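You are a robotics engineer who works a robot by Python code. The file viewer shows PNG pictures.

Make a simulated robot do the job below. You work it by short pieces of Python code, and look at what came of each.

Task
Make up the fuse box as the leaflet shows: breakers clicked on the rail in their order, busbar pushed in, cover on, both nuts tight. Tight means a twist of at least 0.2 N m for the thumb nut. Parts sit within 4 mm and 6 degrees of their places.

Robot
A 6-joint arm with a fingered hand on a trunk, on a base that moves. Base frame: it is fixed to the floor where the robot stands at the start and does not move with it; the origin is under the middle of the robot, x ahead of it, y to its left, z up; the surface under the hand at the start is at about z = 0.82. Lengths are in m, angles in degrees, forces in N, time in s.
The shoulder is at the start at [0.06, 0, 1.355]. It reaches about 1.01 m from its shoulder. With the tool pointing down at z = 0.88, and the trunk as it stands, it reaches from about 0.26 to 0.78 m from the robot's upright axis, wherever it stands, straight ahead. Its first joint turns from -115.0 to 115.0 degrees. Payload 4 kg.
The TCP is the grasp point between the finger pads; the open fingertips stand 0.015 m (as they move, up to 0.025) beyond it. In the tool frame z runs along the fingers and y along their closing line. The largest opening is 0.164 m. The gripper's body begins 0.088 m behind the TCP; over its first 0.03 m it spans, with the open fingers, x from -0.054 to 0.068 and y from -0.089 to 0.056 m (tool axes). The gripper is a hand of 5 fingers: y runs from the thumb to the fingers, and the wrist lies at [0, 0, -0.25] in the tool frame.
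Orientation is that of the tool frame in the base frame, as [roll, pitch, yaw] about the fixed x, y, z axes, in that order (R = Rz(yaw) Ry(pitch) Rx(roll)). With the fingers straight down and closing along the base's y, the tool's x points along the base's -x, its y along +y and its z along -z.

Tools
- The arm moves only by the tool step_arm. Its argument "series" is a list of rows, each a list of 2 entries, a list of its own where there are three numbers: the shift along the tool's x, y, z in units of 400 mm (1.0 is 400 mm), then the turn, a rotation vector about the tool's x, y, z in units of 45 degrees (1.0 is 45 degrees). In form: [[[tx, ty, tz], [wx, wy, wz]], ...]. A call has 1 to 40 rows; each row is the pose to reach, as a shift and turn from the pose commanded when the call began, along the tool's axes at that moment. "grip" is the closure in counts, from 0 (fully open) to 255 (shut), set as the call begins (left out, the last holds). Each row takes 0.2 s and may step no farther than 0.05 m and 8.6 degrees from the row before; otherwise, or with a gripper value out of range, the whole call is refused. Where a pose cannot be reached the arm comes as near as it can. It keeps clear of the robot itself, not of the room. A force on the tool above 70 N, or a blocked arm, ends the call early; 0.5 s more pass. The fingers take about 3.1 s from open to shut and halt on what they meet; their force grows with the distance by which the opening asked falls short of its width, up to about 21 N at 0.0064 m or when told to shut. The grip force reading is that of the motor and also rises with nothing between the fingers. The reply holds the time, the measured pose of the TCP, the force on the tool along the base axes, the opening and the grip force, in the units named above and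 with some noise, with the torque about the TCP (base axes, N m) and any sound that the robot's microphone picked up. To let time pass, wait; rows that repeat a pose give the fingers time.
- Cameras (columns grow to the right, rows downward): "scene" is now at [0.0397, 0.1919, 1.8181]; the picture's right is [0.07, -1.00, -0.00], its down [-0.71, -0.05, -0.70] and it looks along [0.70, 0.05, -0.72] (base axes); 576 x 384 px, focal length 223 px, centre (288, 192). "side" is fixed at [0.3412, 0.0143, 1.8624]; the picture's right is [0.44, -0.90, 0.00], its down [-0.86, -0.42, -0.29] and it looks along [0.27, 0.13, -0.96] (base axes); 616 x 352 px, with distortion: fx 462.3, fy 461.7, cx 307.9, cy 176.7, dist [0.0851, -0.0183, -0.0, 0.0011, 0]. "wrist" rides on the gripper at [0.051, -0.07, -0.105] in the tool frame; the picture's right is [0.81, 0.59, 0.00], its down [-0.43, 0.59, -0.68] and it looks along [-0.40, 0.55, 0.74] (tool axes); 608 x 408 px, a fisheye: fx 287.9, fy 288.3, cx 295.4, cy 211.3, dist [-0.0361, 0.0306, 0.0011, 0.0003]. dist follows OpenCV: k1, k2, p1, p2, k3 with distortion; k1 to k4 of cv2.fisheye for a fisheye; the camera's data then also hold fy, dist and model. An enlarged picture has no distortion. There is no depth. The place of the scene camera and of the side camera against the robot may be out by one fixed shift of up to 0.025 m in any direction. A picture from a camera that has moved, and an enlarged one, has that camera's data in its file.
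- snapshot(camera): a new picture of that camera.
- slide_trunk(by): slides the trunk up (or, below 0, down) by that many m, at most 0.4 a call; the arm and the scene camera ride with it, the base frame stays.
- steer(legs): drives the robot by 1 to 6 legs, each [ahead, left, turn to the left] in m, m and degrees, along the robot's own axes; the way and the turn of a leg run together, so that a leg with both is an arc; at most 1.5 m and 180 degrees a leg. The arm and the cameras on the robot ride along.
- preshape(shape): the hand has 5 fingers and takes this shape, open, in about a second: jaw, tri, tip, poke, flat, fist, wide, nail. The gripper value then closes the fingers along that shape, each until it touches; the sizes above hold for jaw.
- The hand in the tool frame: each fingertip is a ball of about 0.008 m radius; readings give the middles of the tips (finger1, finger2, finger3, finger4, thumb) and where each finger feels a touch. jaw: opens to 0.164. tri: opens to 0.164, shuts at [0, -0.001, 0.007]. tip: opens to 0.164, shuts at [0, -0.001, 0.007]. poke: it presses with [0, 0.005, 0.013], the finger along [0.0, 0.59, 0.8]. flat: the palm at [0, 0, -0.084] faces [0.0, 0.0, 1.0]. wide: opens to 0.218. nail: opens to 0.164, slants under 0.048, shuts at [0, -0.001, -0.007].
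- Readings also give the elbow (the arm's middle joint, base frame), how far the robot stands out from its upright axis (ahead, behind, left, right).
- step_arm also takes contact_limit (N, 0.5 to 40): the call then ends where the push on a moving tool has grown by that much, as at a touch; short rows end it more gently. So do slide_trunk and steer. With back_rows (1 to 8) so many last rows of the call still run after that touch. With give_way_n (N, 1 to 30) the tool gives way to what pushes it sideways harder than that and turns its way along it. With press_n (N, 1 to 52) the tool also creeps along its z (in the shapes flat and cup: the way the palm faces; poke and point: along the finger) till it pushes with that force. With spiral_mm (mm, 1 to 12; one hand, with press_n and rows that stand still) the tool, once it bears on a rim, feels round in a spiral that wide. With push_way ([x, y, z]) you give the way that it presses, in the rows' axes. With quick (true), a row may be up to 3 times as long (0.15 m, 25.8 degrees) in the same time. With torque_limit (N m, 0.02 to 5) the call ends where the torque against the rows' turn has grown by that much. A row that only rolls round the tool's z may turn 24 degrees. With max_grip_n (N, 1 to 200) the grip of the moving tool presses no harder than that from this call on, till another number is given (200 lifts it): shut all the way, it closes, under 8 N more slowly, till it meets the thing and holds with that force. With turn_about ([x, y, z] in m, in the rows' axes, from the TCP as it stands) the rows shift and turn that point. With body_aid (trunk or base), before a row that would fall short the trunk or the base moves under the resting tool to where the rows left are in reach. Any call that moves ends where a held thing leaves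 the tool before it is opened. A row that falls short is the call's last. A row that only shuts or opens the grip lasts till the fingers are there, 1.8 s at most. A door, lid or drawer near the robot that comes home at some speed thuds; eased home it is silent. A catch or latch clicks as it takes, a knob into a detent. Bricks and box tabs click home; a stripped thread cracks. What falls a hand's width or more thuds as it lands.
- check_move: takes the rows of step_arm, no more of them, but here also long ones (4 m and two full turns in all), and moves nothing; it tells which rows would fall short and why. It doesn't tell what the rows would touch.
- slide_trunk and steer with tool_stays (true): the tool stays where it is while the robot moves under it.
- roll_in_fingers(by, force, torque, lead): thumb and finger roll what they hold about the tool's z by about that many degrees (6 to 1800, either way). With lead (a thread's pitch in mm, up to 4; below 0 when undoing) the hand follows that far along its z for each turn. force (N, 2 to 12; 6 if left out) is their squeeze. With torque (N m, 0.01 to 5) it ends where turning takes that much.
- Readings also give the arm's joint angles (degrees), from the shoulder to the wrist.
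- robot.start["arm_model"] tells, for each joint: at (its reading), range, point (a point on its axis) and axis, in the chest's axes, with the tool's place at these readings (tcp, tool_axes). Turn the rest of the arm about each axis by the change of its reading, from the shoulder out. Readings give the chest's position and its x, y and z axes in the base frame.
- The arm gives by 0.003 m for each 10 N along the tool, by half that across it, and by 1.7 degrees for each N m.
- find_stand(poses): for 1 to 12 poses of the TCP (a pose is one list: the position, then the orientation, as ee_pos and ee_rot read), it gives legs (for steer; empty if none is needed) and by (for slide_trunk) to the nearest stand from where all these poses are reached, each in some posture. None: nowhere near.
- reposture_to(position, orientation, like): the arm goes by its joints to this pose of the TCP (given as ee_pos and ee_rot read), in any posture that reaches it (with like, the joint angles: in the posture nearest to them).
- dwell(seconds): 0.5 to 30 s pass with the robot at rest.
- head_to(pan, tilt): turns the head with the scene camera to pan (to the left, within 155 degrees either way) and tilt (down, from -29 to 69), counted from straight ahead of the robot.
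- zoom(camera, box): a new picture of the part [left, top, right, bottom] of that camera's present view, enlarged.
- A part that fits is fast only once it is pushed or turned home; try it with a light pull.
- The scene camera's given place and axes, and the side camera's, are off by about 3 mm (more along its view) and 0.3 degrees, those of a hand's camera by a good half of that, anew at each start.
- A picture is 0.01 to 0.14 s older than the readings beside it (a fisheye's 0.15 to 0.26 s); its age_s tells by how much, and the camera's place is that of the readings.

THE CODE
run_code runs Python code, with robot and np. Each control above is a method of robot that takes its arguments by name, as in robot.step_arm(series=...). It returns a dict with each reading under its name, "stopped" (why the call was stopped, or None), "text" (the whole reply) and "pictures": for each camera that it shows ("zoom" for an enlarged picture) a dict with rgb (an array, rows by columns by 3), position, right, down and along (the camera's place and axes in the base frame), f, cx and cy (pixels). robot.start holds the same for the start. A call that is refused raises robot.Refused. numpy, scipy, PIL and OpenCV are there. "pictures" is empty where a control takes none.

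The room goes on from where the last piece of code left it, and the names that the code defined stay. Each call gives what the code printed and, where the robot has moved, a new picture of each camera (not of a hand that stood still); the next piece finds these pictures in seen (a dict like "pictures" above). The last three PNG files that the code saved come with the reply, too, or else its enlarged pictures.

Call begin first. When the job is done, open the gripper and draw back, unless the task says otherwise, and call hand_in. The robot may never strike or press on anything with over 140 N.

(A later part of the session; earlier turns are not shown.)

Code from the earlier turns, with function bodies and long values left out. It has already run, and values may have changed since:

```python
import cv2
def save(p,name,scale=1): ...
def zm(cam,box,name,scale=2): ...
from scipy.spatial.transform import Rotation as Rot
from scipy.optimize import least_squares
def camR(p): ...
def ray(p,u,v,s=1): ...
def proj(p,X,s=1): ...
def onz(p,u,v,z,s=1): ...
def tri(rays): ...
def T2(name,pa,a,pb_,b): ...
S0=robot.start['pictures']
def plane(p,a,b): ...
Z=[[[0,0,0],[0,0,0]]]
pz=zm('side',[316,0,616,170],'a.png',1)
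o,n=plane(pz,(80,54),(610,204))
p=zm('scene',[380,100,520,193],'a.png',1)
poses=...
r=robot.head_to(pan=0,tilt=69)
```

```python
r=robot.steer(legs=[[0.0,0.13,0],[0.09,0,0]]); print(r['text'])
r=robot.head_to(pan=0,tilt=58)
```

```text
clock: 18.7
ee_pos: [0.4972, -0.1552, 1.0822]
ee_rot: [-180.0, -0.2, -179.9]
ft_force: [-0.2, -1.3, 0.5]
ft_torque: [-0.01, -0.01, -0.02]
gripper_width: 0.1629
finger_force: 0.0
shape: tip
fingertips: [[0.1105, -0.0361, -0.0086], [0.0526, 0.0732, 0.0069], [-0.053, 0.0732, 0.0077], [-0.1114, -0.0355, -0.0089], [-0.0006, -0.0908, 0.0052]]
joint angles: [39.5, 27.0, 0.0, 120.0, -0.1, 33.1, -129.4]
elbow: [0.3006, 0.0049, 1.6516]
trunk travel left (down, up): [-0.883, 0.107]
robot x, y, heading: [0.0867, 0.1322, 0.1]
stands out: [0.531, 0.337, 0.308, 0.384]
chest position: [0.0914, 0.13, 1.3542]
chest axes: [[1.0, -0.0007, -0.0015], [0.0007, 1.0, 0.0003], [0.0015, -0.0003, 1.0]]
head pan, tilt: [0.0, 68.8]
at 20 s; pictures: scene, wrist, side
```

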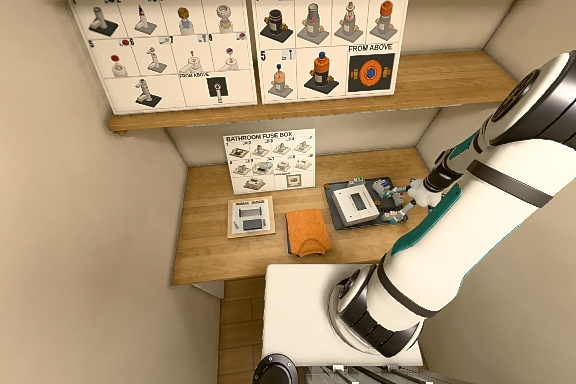

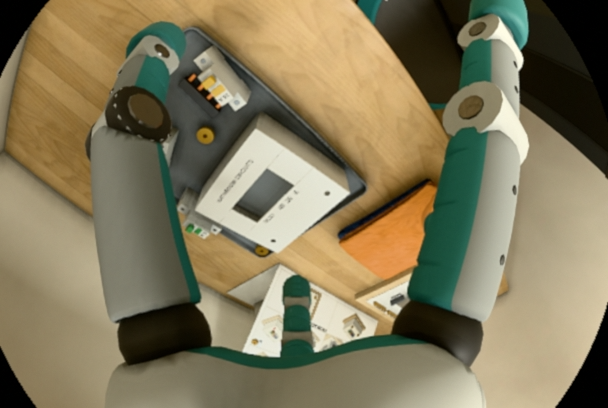

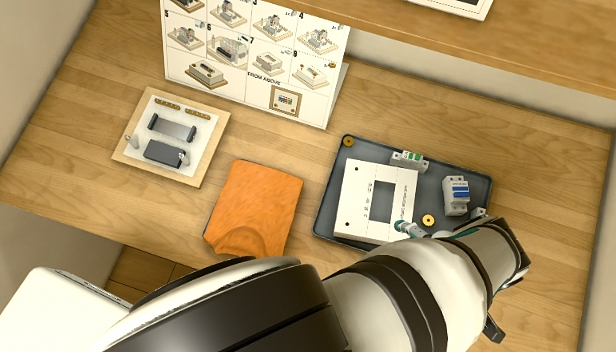

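```python
LAST=r
def upd(r):
    global LAST
    if 'ee_pos' in r: LAST=r
    return r
def pose(r=None):
    r=r or LAST
    return np.array(r['ee_pos'],float),Rot.from_euler('xyz',r['ee_rot'],degrees=True).as_matrix()
def Rphi(phi):  # tool down, tool y along base direction phi
    return Rot.from_euler('xyz',[180,0,phi+90],degrees=True).as_matrix()
def curphi(r=None):
    R=pose(r)[1]; return np.degrees(np.arctan2(R[1,1],R[0,1]))
def brief(r):
    ex=[l for l in r['text'].split('\n') if not l.startswith(('clock','ee_','ft_','gripper_w','finger_f','shape','fingertips','joint angles','elbow','trunk tr','robot x','stands out','chest','head pan','joints allow'))]
    print('t',r['clock'],'pos',r['ee_pos'],'rot',r['ee_rot'],'phi %.1f'%curphi(r),'F',r['ft_force'],'T',r['ft_torque'],'w',r['gripper_width'],'ff',r['finger_force'],'j7',r['joint angles'][-1],'stop',r['stopped'],'|',' | '.join(ex))
def rows_to(p1,R1,step=0.03,astep=7.0,dphi=None,hold=0):
    p0,R0=pose()
    d=R0.T@(np.array(p1)-p0)
    if dphi is None:
        w=Rot.from_matrix(R0.T@R1).as_rotvec(); ang=np.degrees(np.linalg.norm(w))
    n=int(max(1,np.ceil(np.linalg.norm(d)/step),np.ceil(ang/astep)))
    rows=[[list(d*(i/n)/0.4),list(np.degrees(w)*(i/n)/45)] for i in range(1,n+1)]
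    return rows+[rows[-1]]*hold
def go(p1=None,phi=None,R1=None,step=0.03,astep=7.0,hold=0,quiet=False,**kw):
    p0,R0=pose()
    if p1 is None: p1=p0
    if R1 is None: R1=R0 if phi is None else Rphi(phi)
    rows=rows_to(p1,R1,step,astep,hold=hold)
    assert len(rows)<=40,len(rows)
    r=upd(robot.step_arm(series=rows,**kw))
    if not quiet or r['stopped']: brief(r)
    return r
def rel(d,step=0.01,hold=0,quiet=False,**kw):
    p0,R0=pose(); return go(p0+np.array(d),R1=R0,step=step,hold=hold,quiet=quiet,**kw)
def settle(p1,phi=None,R1=None,tol=0.0003,n=3):
    if R1 is None: R1=Rphi(phi)
    for i in range(n):
        p0,R0=pose()
        if np.linalg.norm(p0-p1)<tol and np.degrees(Rot.from_matrix(R0.T@R1).magnitude())<0.2: break
        go(p1,R1=R1,hold=1,quiet=True)
    brief(LAST)
def grip(w=None,g=None,n=2,**kw):
    if g is None: g=int(round(255*(1-w/0.164)))
    r=upd(robot.step_arm(series=Z*n,grip=g,**kw)); brief(r); print('  tips',r['fingertips']); return r
go([0.50,0.15,1.05],phi=45)
go([0.55,0.47,1.0],phi=7)
```

```text
t 23.1 pos [0.5007, 0.1511, 1.0502] rot [-180.0, -0.2, 135.0] phi 45.0 F [0.2, 1.0, 0.0] T [-0.03, 0.01, 0.01] w 0.1629 ff 0.1 j7 -42.6 stop None | 
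t 25.9 pos [0.5513, 0.4689, 0.9996] rot [-179.9, 0.4, 97.0] phi 7.0 F [0.2, -0.5, -0.1] T [0.01, -0.04, -0.03] w 0.1629 ff 0.1 j7 33.4 stop None |
at 26 s; pictures: scene, wrist, side
```

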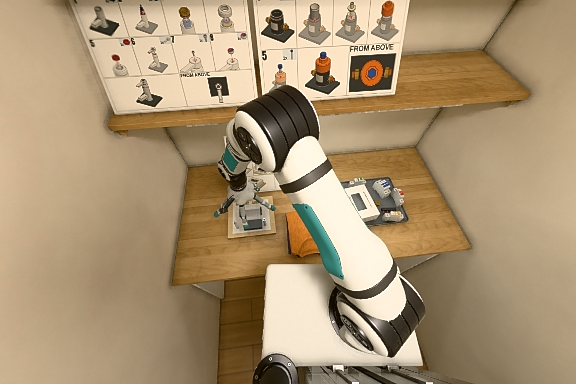

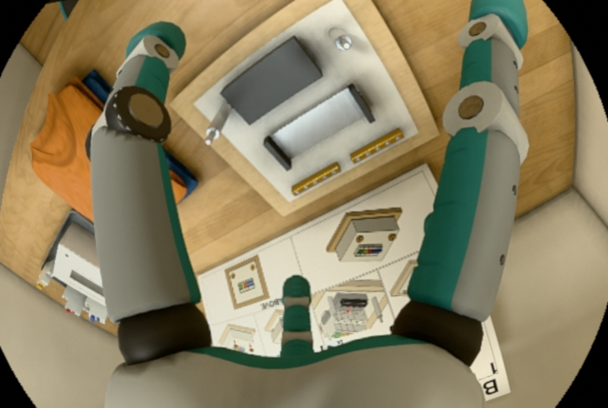

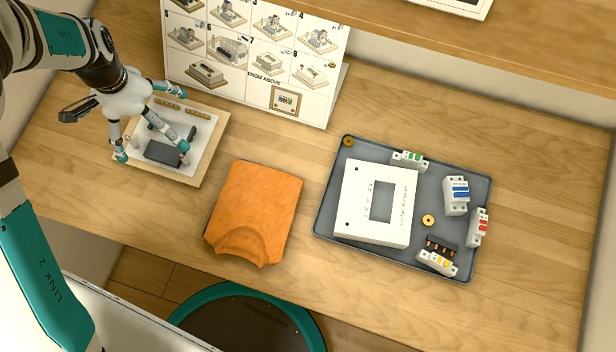

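```python
def wz(box,name=None,scale=2,cam='wrist'):
    r=robot.zoom(camera=cam,box=[int(round(b)) for b in box]); p=dict(r['pictures']['zoom'])
    p['ee']=pose(); p['cam']=cam; p['tips']=np.array(LAST['fingertips'])
    if name: save(p,name,scale)
    return p
def snap(cam='wrist'):
    r=robot.snapshot(camera=cam); p=dict(r['pictures'][cam]); p['ee']=pose(); p['cam']=cam; return p
def look(X,half=60,name=None,scale=2,cam='wrist'):
    p=snap(cam); u,v=proj(p,X)[0]; H,W=p['rgb'].shape[:2]; hv=half*H/W
    u=np.clip(u,half,W-half); v=np.clip(v,hv,H-hv)
    return wz([u-half,v-hv,u+half,v+hv],name,scale,cam)
V=[]
C=np.array([0.575,0.485,0.85])
V.append(look(C,160,'a.png'))
print({k:v for k,v in V[0].items() if k not in('rgb',)})
go([0.55,0.50,0.99],phi=97); robot.dwell(seconds=0.5); V.append(look(C,160,'b.png'))
go([0.56,0.47,0.99],phi=187); robot.dwell(seconds=0.5); V.append(look(C,160,'c.png'))
```

```text
{'position': array([0.4757, 0.512 , 1.1038]), 'right': array([ 0.4858,  0.8741, -0.0073]), 'down': array([ 0.6441, -0.3522,  0.679 ]), 'along': array([ 0.5909, -0.3345, -0.7341]), 'f': 370.9, 'cx': 232.9, 'cy': 510.7, 'age_s': 0.214, 'ee': (array([0.5513, 0.4689, 0.9996]), array([[-0.1219,  0.9925, -0.0009],
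       [ 0.9925,  0.1219, -0.0071],
       [-0.007 , -0.0017, -1.    ]])), 'cam': 'wrist', 'tips': array([[ 0.1105, -0.0361, -0.0086],
       [ 0.0526,  0.0732,  0.0069],
       [-0.053 ,  0.0732,  0.0077],
       [-0.1113, -0.0366, -0.0103],
       [-0.0006, -0.0908,  0.0052]])}
t 28.9 pos [0.5509, 0.5015, 0.9895] rot [179.5, 0.0, -173.0] phi 97.0 F [-0.1, 0.1, 0.2] T [0.0, 0.0, 0.02] w 0.1629 ff 0.1 j7 -55.1 stop None | 
t 32.6 pos [0.5586, 0.4701, 0.9905] rot [-179.8, -0.3, -83.1] phi -173.1 F [0.3, -0.4, 0.2] T [-0.01, -0.01, 0.0] w 0.1629 ff 0.1 j7 -146.9 stop None |
at 33 s; pictures: scene, wrist, side, a.png, b.png, c.png
```

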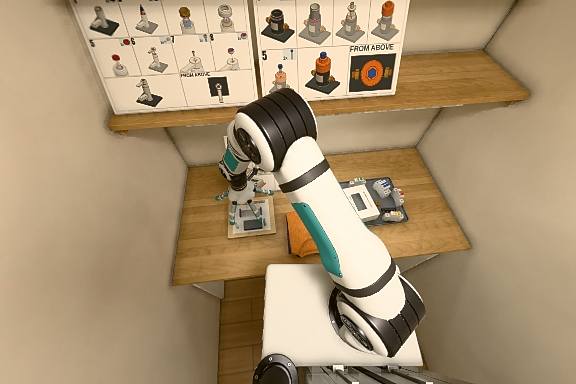

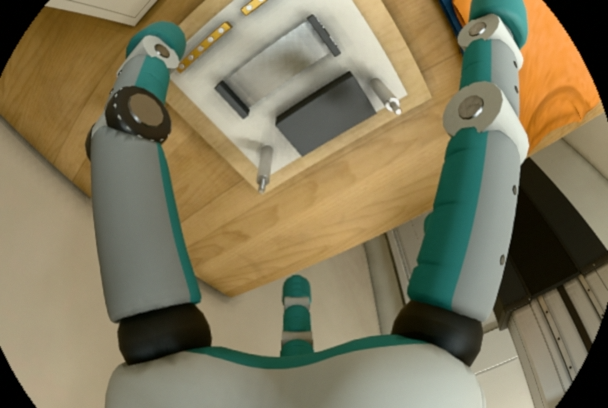

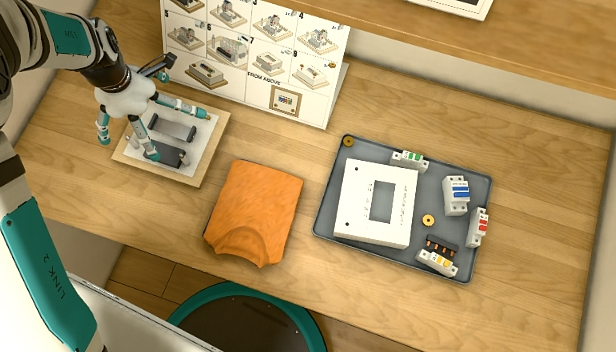

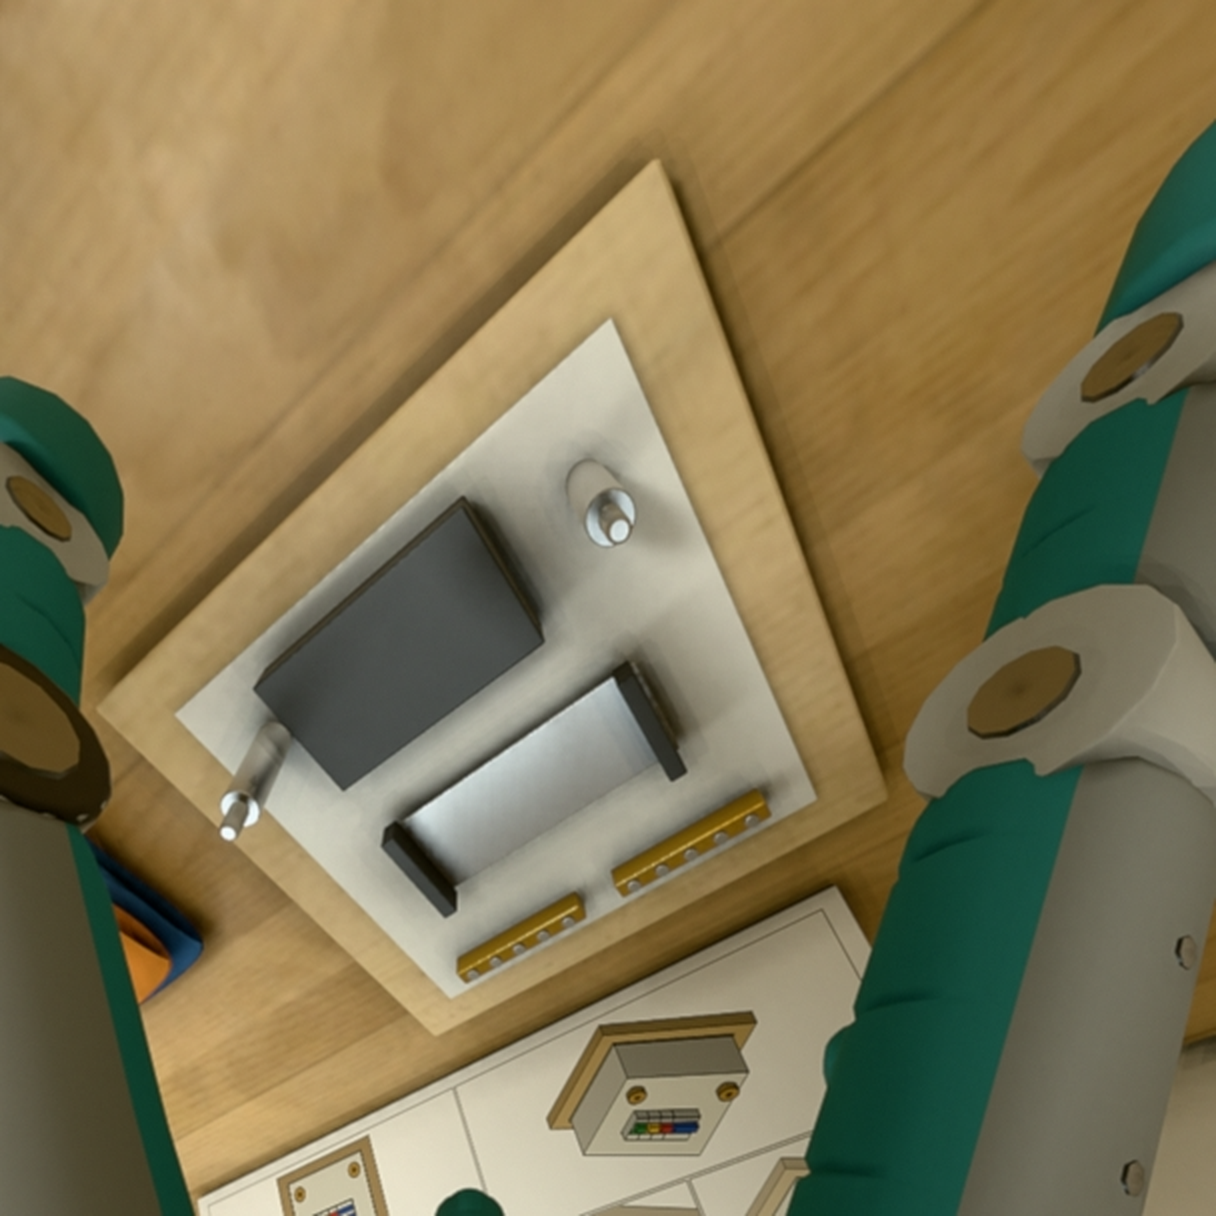

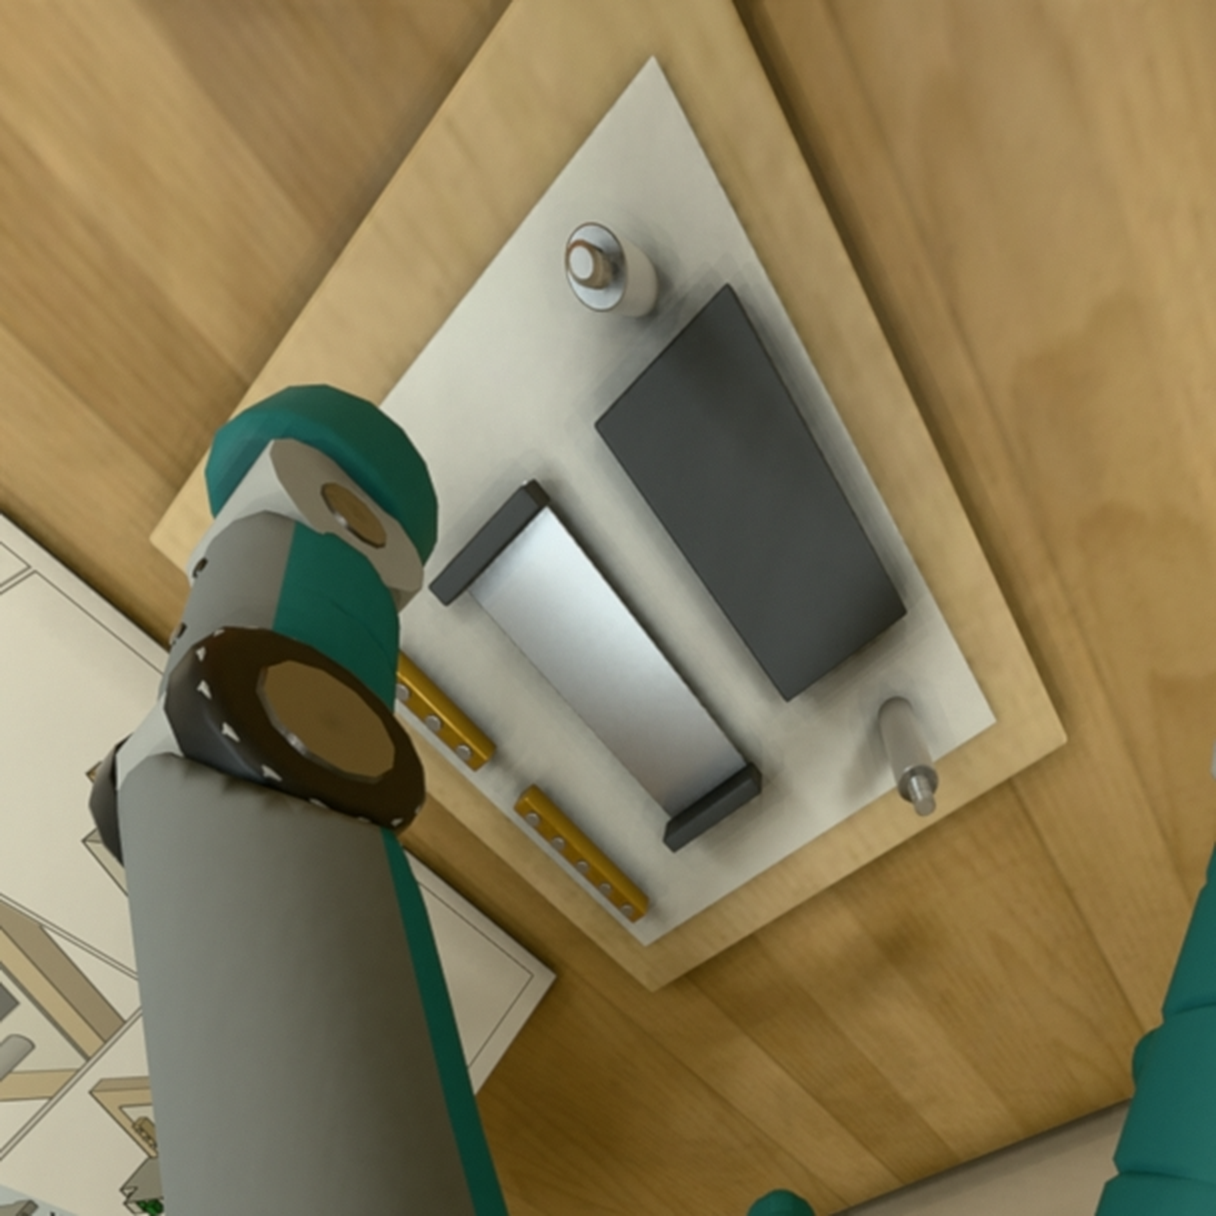

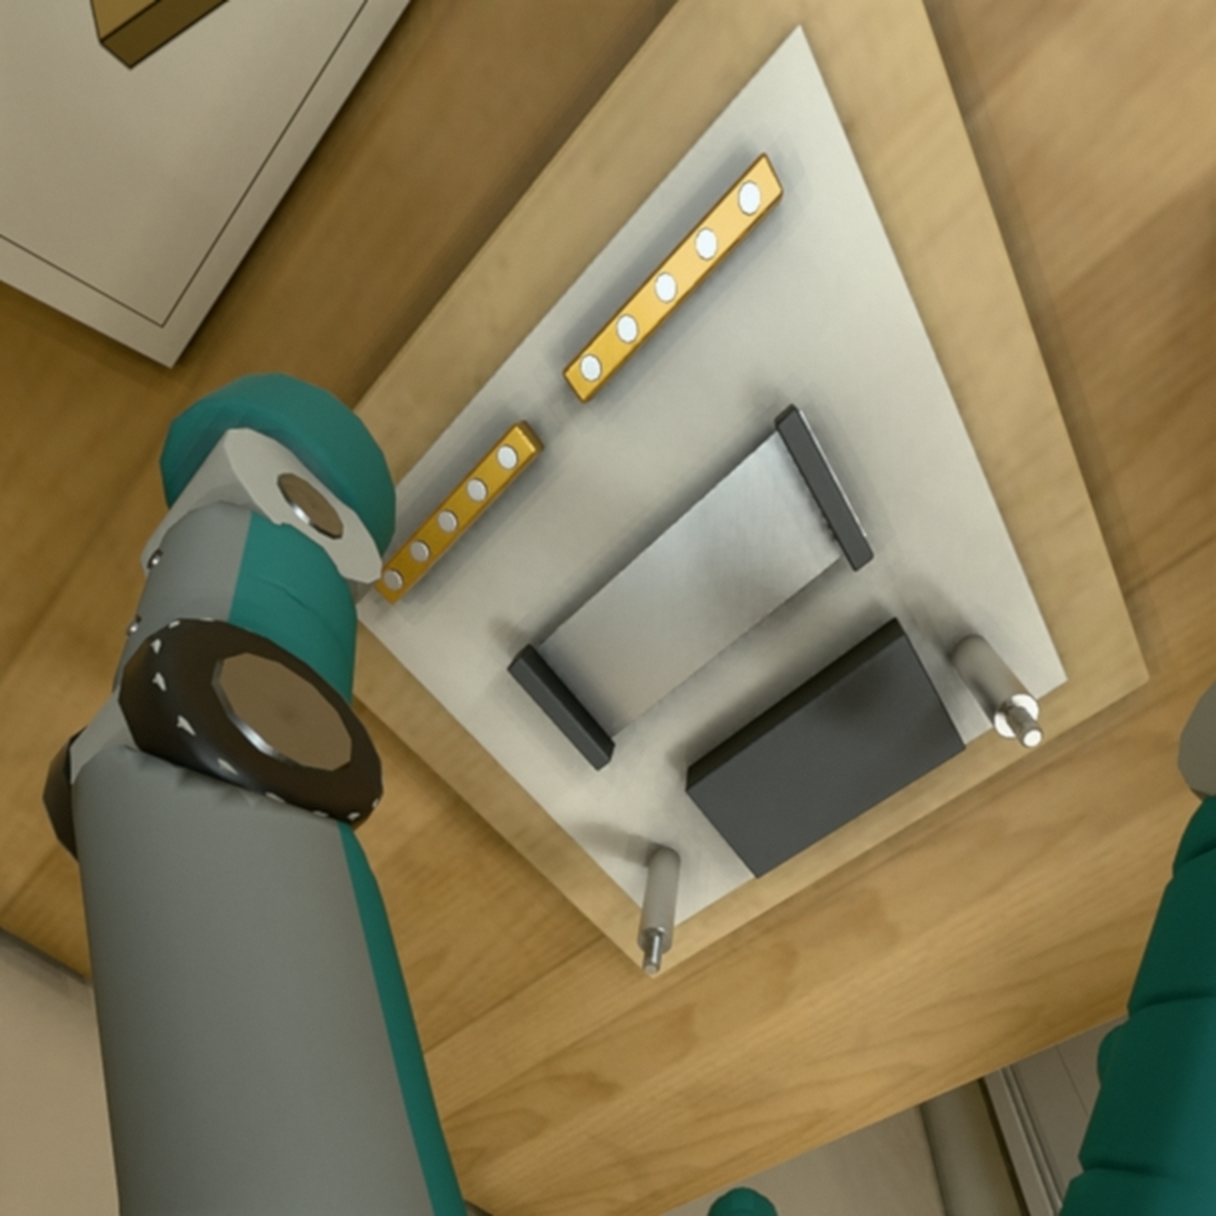

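```python
def phi_now():  # unwrapped phi from the joints
    j=LAST['joint angles']; ph=-j[0]-j[6]; c=curphi(); return c+360*np.round((ph-c)/360)
def turn_to(p1,phi,**kw):
    ph0=phi_now(); p0=pose()[0]; p1=np.array(p1,float); n=int(np.ceil(abs(phi-ph0)/150)) or 1
    for i in range(1,n+1): r=go(p0+(p1-p0)*i/n,phi=ph0+(phi-ph0)*i/n,quiet=(i<n),**kw)
    return r
def wait(s=0.5): return upd(robot.dwell(seconds=s))
turn_to([0.55,0.47,0.99],-83); wait(); V.append(look(C,160,'a.png'))
turn_to([0.50,0.52,1.05],-20); wait(); V.append(look(C,130,'b.png'))
```

```text
t 42.0 pos [0.5489, 0.4695, 0.9928] rot [179.9, 0.0, 7.0] phi -83.0 F [-0.4, 0.9, 0.4] T [-0.01, -0.01, 0.0] w 0.1629 ff 0.0 j7 123.3 stop None | 
t 44.6 pos [0.5005, 0.5199, 1.0501] rot [179.7, 0.1, 70.0] phi -20.0 F [0.3, -0.3, 0.1] T [0.0, 0.01, 0.0] w 0.1629 ff 0.1 j7 68.3 stop None |
at 45 s; pictures: scene, wrist, side, a.png, b.png
```

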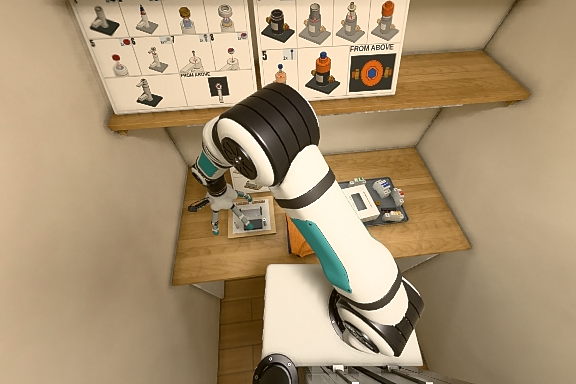

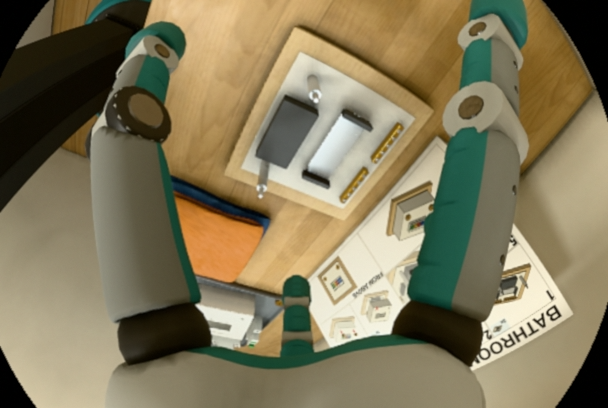

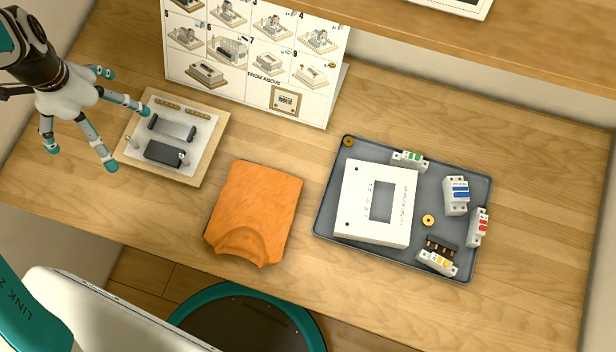

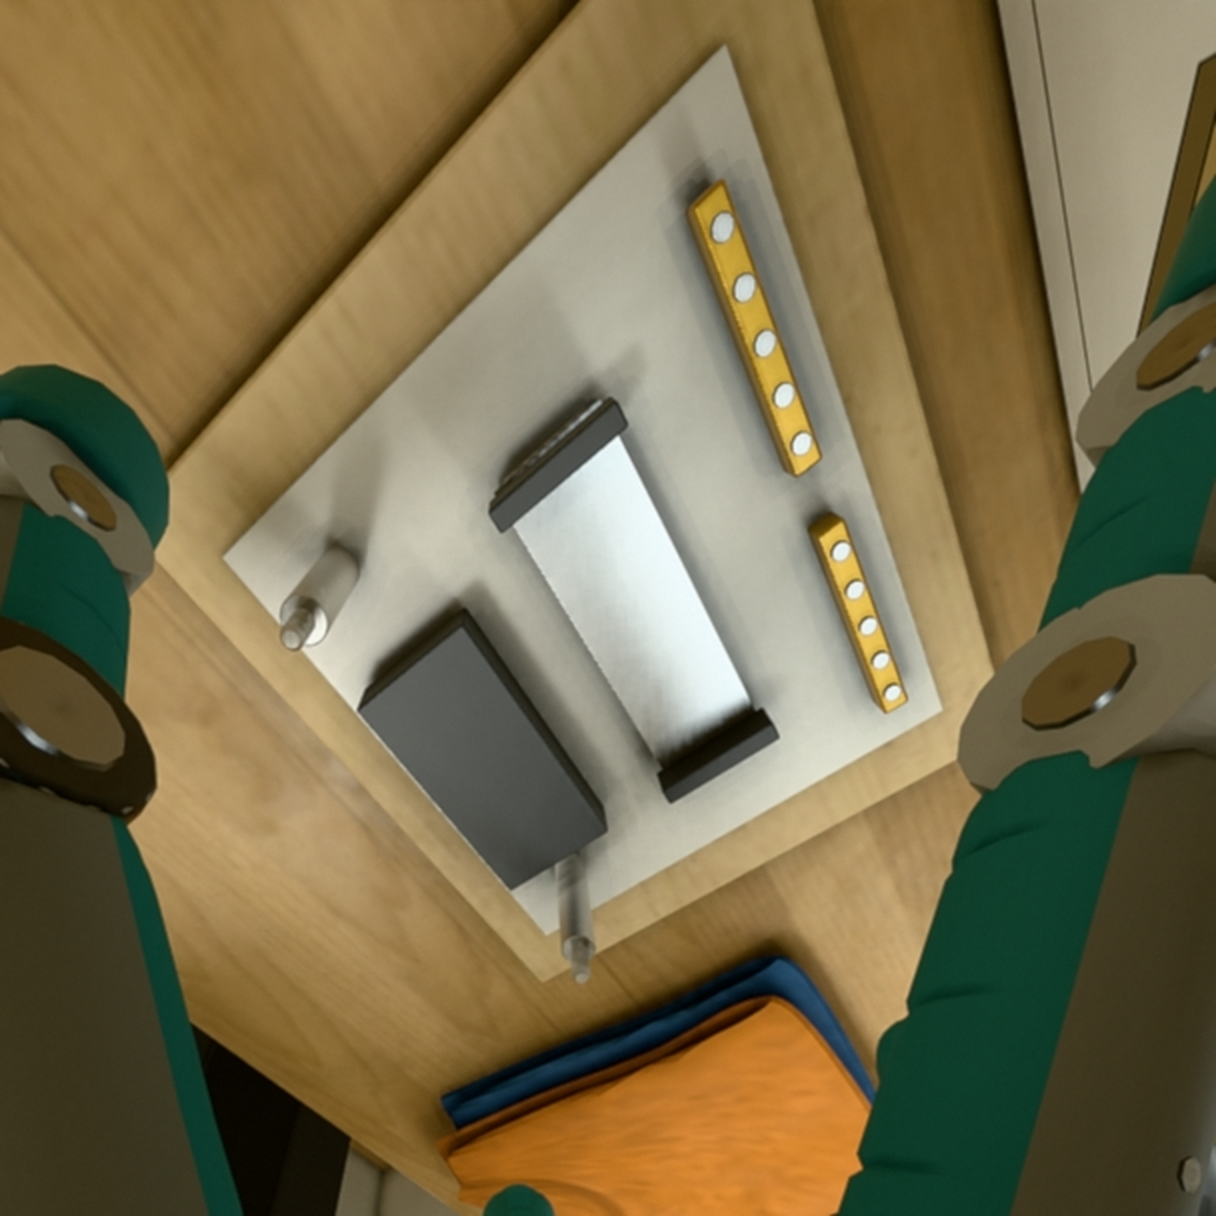

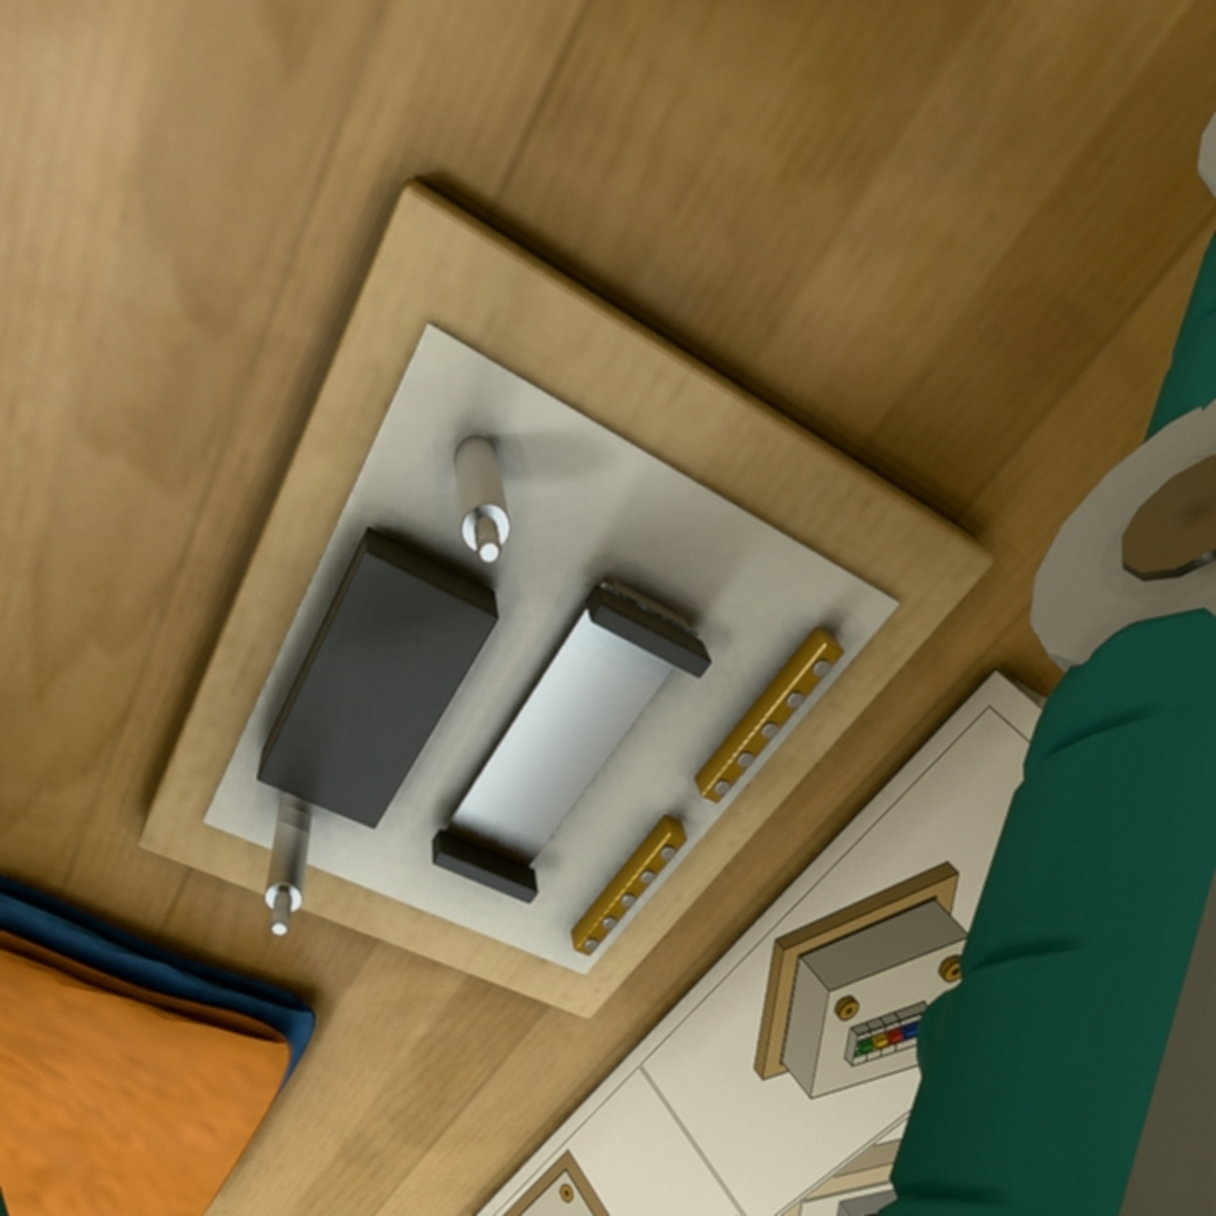

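```python
obs=[dict(pfl=(611,318),pfr=(175,715),pbl=(816,801),pbr=(451,998),sL=(619,529),sR=(228,833),hbl=(543,640),hbr=(343,790),hfr=(254,690),
 L1=(752,822),L2=(720,839),L3=(691,856),L4=(662,872),L5=(634,887),R1=(566,923),R2=(542,937),R3=(518,950),R4=(495,963),R5=(472,976)),
dict(pfr=(653,56),pfl=(996,721),pbl=(647,945),sR=(581,262),sL=(924,805),hbr=(595,426),hbl=(787,701),hfl=(906,611),R1=(464,752),R2=(433,723),R3=(402,693),L5=(533,820),L4=(557,844),L3=(582,867),L2=(605,890),L1=(628,911)),
dict(pbr=(801,25),pfr=(1068,680),sR=(1031,737),sL=(651,968),hfr=(966,747),hfl=(758,877),hbl=(686,789),R5=(749,198),R4=(706,243),R3=(665,287),R2=(627,328),R1=(590,368),L5=(507,457),L4=(477,490),L3=(447,520),L2=(419,551),L1=(392,580)),
dict(pbl=(725,44),pfl=(223,557),pbr=(942,709),pfr=(547,935),sL=(291,638),sR=(581,975),hfl=(359,709),hfr=(511,889),hbr=(607,830),L1=(722,227),L2=(744,287),L3=(764,343),L4=(783,395),L5=(801,443),R1=(841,551),R2=(855,589),R3=(868,626),R4=(880,660),R5=(892,693)),
dict(pfl=(428,323),pbl=(899,602),pbr=(585,974),pfr=(204,822),sL=(489,551),sR=(279,928),hbl=(497,618),hbr=(374,828),hfr=(257,779),L1=(822,668),L2=(795,700),L3=(770,731),L4=(745,761),L5=(721,789),R1=(668,853),R2=(647,878),R3=(628,901),R4=(609,923),R5=(591,945))]
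MOUNT=np.zeros(6)
def fix(p,m=None):
    # corrected wrist camera: m = shift (camera axes), rotvec (camera axes)
    m=MOUNT if m is None else m
    if p.get('cam','wrist')!='wrist': return p
    q=dict(p); R=camR(p); q['position']=np.array(p['position'])+R@m[:3]; R2=R@Rot.from_rotvec(m[3:6]).as_matrix()
    q['right'],q['down'],q['along']=R2.T; return q
names=sorted({k for o in obs for k in o})
X0={k:tri([ray(V[i],*o[k],2) for i,o in enumerate(obs) if k in o]) for k in names}
for k in ['pfl','pbr','sL','L1']: print(k,X0[k])
def res(x,pp=0):
    m=x[:6]; P=x[6:6+3*len(names)].reshape(-1,3); out=[]
    for i,o in enumerate(obs):
        q=fix(V[i],m)
        if pp:
            e=x[6+3*len(names)+6*i:][:6]; q=fix(q,e); out+=list(e[:3]/0.0003)+list(e[3:]/0.0008)
        for k,uv in o.items(): out+=list(proj(q,P[names.index(k)],2)[0]-uv)
    return np.array(out+list(m[:3]/0.002)+list(m[3:]/0.003))
x0=np.r_[np.zeros(6),np.concatenate([X0[k][0] for k in names])]
print('rms0',res(x0).std())
s=least_squares(res,x0,x_scale=0.001); print('rms',s.fun.std(),s.x[:3]*1000,np.degrees(s.x[3:6]))
s2=least_squares(res,np.r_[s.x,np.zeros(30)],args=(1,),x_scale=0.001); print('rms',s2.fun.std(),s2.x[:3]*1000,np.degrees(s2.x[3:6])); print(s2.x[-30:].reshape(5,6)*1000)
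P={k:s2.x[6+3*i:9+3*i] for i,k in enumerate(names)}
for i,k in enumerate(names): print(k,P[k],s.x[6+3*i:9+3*i])
for p in V:
    pe,Re=p['ee']; print(Re.T@(p['position']-pe),Re.T@p['along'])
```

```text
pfl (array([0.4898, 0.5447, 0.8414]), [0.33, 1.31, 1.38, 1.24])
pbr (array([0.6704, 0.3923, 0.8391]), [1.25, 2.2, 0.75, 0.9])
sL (array([0.5184, 0.5249, 0.9088]), [0.52, 1.56, 2.28, 0.89, 1.11])
L1 (array([0.6376, 0.5384, 0.8556]), [1.04, 1.81, 2.12, 0.82, 1.28])
rms0 3.7025354453597936
rms 2.395197702029282 [-2.4065  0.6614 -6.1144] [0.072 0.183 0.409]
rms 0.7473548053071507 [-0.5593 -1.4222 -1.877 ] [-0.0585 -0.0571  0.0352]
[[ 0.3015 -0.3637  0.6717  0.619   0.8643 -0.796 ]
 [ 0.2562 -0.7825 -0.5895  1.6421  0.0794  0.4288]
 [-0.8935 -0.0484  0.3072 -0.1473 -1.39   -0.9489]
 [-0.0008  0.7162 -0.0989 -1.132  -0.6255  0.7809]
 [ 0.324   0.4465 -0.3329 -1.0544  1.001   0.579 ]]
L1 [0.6395 0.5393 0.8509] [0.6418 0.5407 0.8495]
L2 [0.641  0.5273 0.8507] [0.6433 0.5283 0.8493]
L3 [0.6426 0.5152 0.8505] [0.6448 0.516  0.8491]
L4 [0.6438 0.5032 0.8509] [0.646  0.5036 0.8495]
L5 [0.6452 0.4913 0.8508] [0.6474 0.4914 0.8494]
R1 [0.6488 0.4613 0.8505] [0.6509 0.4607 0.8491]
R2 [0.6503 0.4493 0.8505] [0.6525 0.4484 0.8491]
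R3 [0.6516 0.4375 0.8506] [0.6538 0.4363 0.8493]
R4 [0.6531 0.4253 0.8501] [0.6553 0.4235 0.8479]
R5 [0.6543 0.4134 0.8506] [0.6565 0.4112 0.8483]
hbl [0.5452 0.4982 0.8549] [0.5451 0.4984 0.8546]
hbr [0.5551 0.4157 0.8554] [0.5556 0.4146 0.8539]
hfl [0.5031 0.493  0.8549] [0.5027 0.4938 0.8542]
hfr [0.5129 0.4102 0.8549] [0.5116 0.4085 0.8531]
pbl [0.6517 0.5647 0.8361] [0.6546 0.5668 0.8348]
pbr [0.672  0.3913 0.8359] [0.6747 0.3883 0.8329]
pfl [0.4883 0.5454 0.8366] [0.4875 0.5473 0.8355]
pfr [0.509  0.3723 0.8367] [0.5083 0.3705 0.8353]
sL [0.5178 0.5258 0.9052] [0.5173 0.5269 0.9055]
sR [0.533  0.3982 0.9057] [0.5328 0.3969 0.9063]
[ 0.0513 -0.07   -0.1044] [-0.3989  0.547   0.7359]
[ 0.0504 -0.0682 -0.1048] [-0.4    0.546  0.736]
[ 0.0526 -0.0689 -0.1046] [-0.3995  0.5491  0.734 ]
[ 0.0511 -0.0704 -0.1046] [-0.3974  0.5487  0.7355]
[ 0.0504 -0.0716 -0.1042] [-0.3965  0.5504  0.7348]
at 45 s; pictures: none, as the robot has not moved
```

```python
for i in range(5):
    wait(0.5); p=snap(); pe,Re=p['ee']
    print(LAST['ee_pos'],LAST['ee_rot'],p['position'],p['along'],Re.T@(p['position']-pe),LAST['joint angles'],LAST['chest position'])
for i in range(3):
    r=rel([0.005,0,0],hold=1); p=r['pictures']['wrist']; pe,Re=pose(); print(Re.T@(p['position']-pe))
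    wait(0.5); p=snap(); pe,Re=p['ee']; print('   ',pe,Re.T@(p['position']-pe))
```

```text
[0.5006, 0.5196, 1.0497] [179.9, 0.2, 69.7] [0.4509 0.5922 1.1537] [ 0.3787 -0.5659 -0.7324] [ 0.0505 -0.0716 -0.1043] [-48.0, 38.8, 0.0, 105.1, -0.3, 36.0, 68.4] [0.091, 0.1342, 1.3533]
[0.5006, 0.5196, 1.0498] [179.9, 0.2, 69.7] [0.4509 0.5922 1.1537] [ 0.3787 -0.5659 -0.7324] [ 0.0505 -0.0716 -0.1042] [-48.0, 38.8, 0.0, 105.1, -0.3, 36.0, 68.4] [0.091, 0.1342, 1.3533]
[0.5006, 0.5196, 1.0498] [179.9, 0.2, 69.7] [0.4509 0.5922 1.1537] [ 0.3787 -0.5659 -0.7324] [ 0.0505 -0.0716 -0.1042] [-48.0, 38.8, 0.0, 105.1, -0.3, 36.0, 68.4] [0.091, 0.1342, 1.3533]
[0.5006, 0.5196, 1.0498] [179.9, 0.2, 69.7] [0.4509 0.5922 1.1537] [ 0.3787 -0.5659 -0.7324] [ 0.0505 -0.0716 -0.1042] [-48.0, 38.8, 0.0, 105.1, -0.3, 36.0, 68.4] [0.091, 0.1342, 1.3533]
[0.5006, 0.5196, 1.0498] [179.9, 0.2, 69.7] [0.4509 0.5922 1.1537] [ 0.3787 -0.5659 -0.7324] [ 0.0505 -0.0716 -0.1042] [-48.0, 38.8, 0.0, 105.1, -0.3, 36.0, 68.4] [0.091, 0.1342, 1.3533]
t 48.4 pos [0.5043, 0.5201, 1.05] rot [179.9, 0.2, 69.7] phi -20.3 F [-0.3, -0.6, -0.6] T [-0.03, 0.02, 0.0] w 0.1629 ff 0.0 j7 68.0 stop None | 
Traceback (most recent call last):
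  File "code15", line 6, in <module>
    r=rel([0.005,0,0],hold=1); p=r['pictures']['wrist']; pe,Re=pose(); print(Re.T@(p['position']-pe))
                                 ~~~~~~~~~~~~~^^^^^^^^^
KeyError: 'wrist'
at 48 s; pictures: scene, wrist, side
```

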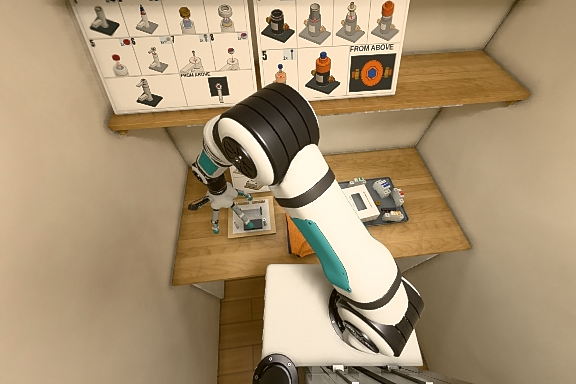

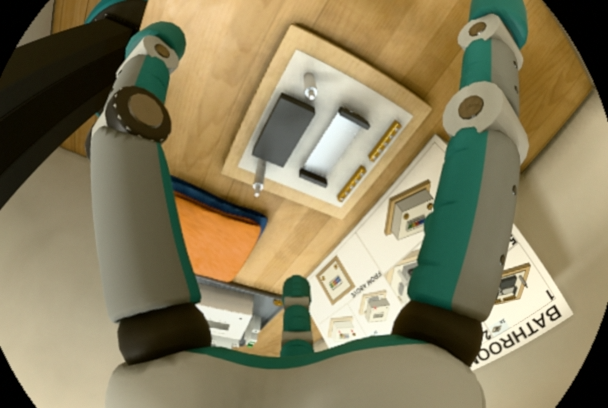

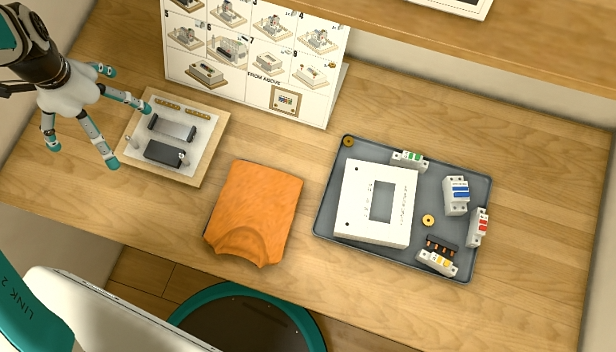

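```python
TH=np.radians(6.8); EX=np.array([np.cos(TH),np.sin(TH),0]); EY=np.array([-np.sin(TH),np.cos(TH),0]); EZ=np.array([0,0,1.])
def ortho(p,c,half=0.06,res=0.0002,ax=None,half2=None):
    # plane through c; picture up = ax[0], picture left = ax[1]
    a,b=(EX,EY) if ax is None else ax
    n=int(2*half/res); m=int(2*(half2 or half)/res)
    ii,jj=np.meshgrid((n/2-0.5-np.arange(n))*res,(m/2-0.5-np.arange(m))*res,indexing='ij')
    X=np.array(c)+ii[...,None]*a+jj[...,None]*b
    uv=proj(p,X.reshape(-1,3)).reshape(n,m,2).astype(np.float32)
    return cv2.remap(p['rgb'],uv[...,0],uv[...,1],cv2.INTER_CUBIC)
cS=(P['L3']+P['R3'])/2
go([0.54,0.49,1.0],phi=-60); wait()
recs=[]
def rec():
    wait(0.5); p=look(cS,90); o=ortho(fix(p),cS,0.015,0.0002,half2=0.07); recs.append((p,o))
    g0=recs[0][1][...,2].astype(np.float32); g=o[...,2].astype(np.float32)
    sh,_=cv2.phaseCorrelate(g0,g,cv2.createHanningWindow(g.shape[::-1],cv2.CV_32F))
    pe,Re=p['ee']; print(pe,LAST['ee_rot'],'cam in tool',(Re.T@(p['position']-pe))*1000,np.degrees(Rot.from_matrix(Re.T@camR(p)@(recs[0][0]['ee'][1].T@camR(recs[0][0])).T).as_rotvec()).round(2),'img shift mm (fwd,left)',(-np.array(sh[::-1])*0.2).round(2))
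rec()
for d in [(0.005,0,0),(0.005,0,0),(-0.005,0,0),(-0.005,0,0),(0,0.005,0),(0,0.005,0),(0,-0.005,0),(0,-0.005,0),(0,0,-0.01),(0,0,0.01)]:
    rel(d,quiet=True); rec()
```

```text
t 50.2 pos [0.5404, 0.4905, 1.0004] rot [-179.7, -0.1, 30.6] phi -59.4 F [0.3, 0.3, 0.4] T [0.01, -0.03, 0.03] w 0.1629 ff 0.1 j7 101.2 stop None | 
[0.5405 0.4906 1.0004] [-179.7, -0.1, 30.7] cam in tool [  51.0029  -70.2722 -104.1446] [0. 0. 0.] img shift mm (fwd,left) [-0. -0.]
[0.5466 0.4888 0.9995] [-179.7, 0.0, 30.2] cam in tool [  51.1168  -70.882  -104.6303] [-0.17  0.12 -0.06] img shift mm (fwd,left) [ 0.93 -0.89]
[0.5522 0.4878 0.9997] [-179.7, 0.0, 30.1] cam in tool [  50.9714  -71.3273 -103.928 ] [-0.09  0.02 -0.07] img shift mm (fwd,left) [ 0.23 -1.59]
[0.5484 0.4887 1.0004] [-179.7, 0.0, 30.1] cam in tool [  49.7966  -71.8954 -104.425 ] [-0.08  0.07 -0.02] img shift mm (fwd,left) [ 0.25 -1.64]
[0.5416 0.4902 0.9999] [-179.7, 0.0, 30.2] cam in tool [  49.1601  -69.7063 -104.5365] [-0.1   0.16  0.01] img shift mm (fwd,left) [-0.05 -1.71]
[0.5429 0.4946 0.9998] [-179.7, 0.0, 30.1] cam in tool [  49.0042  -72.124  -104.5238] [-0.09  0.03 -0.13] img shift mm (fwd,left) [-0.57 -0.6 ]
[0.5415 0.4988 1.0005] [-179.7, 0.0, 30.1] cam in tool [  50.8899  -72.1842 -104.0235] [-0.1   0.03 -0.11] img shift mm (fwd,left) [-0.24 -0.16]
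[0.5427 0.4946 0.9996] [-179.7, 0.0, 30.2] cam in tool [  49.3897  -70.4999 -104.8323] [-0.14  0.06  0.  ] img shift mm (fwd,left) [ 0.27 -2.09]
[0.5414 0.4893 1.0008] [-179.7, 0.0, 30.2] cam in tool [  50.7711  -71.0806 -104.1293] [-0.05  0.03  0.05] img shift mm (fwd,left) [-0.2 -0.6]
[0.5431 0.4896 0.9904] [-179.7, 0.0, 30.2] cam in tool [  48.101   -70.6708 -104.7314] [-0.13  0.12 -0.02] img shift mm (fwd,left) [ 0.15 -2.2 ]
[0.541  0.4902 0.9999] [-179.7, 0.0, 30.2] cam in tool [  51.7154  -69.7227 -104.4364] [-0.04  0.04 -0.05] img shift mm (fwd,left) [ 0.93 -0.48]
at 63 s; pictures: scene, wrist, side, 107_zoom.png, 111_zoom.png, 115_zoom.png
```

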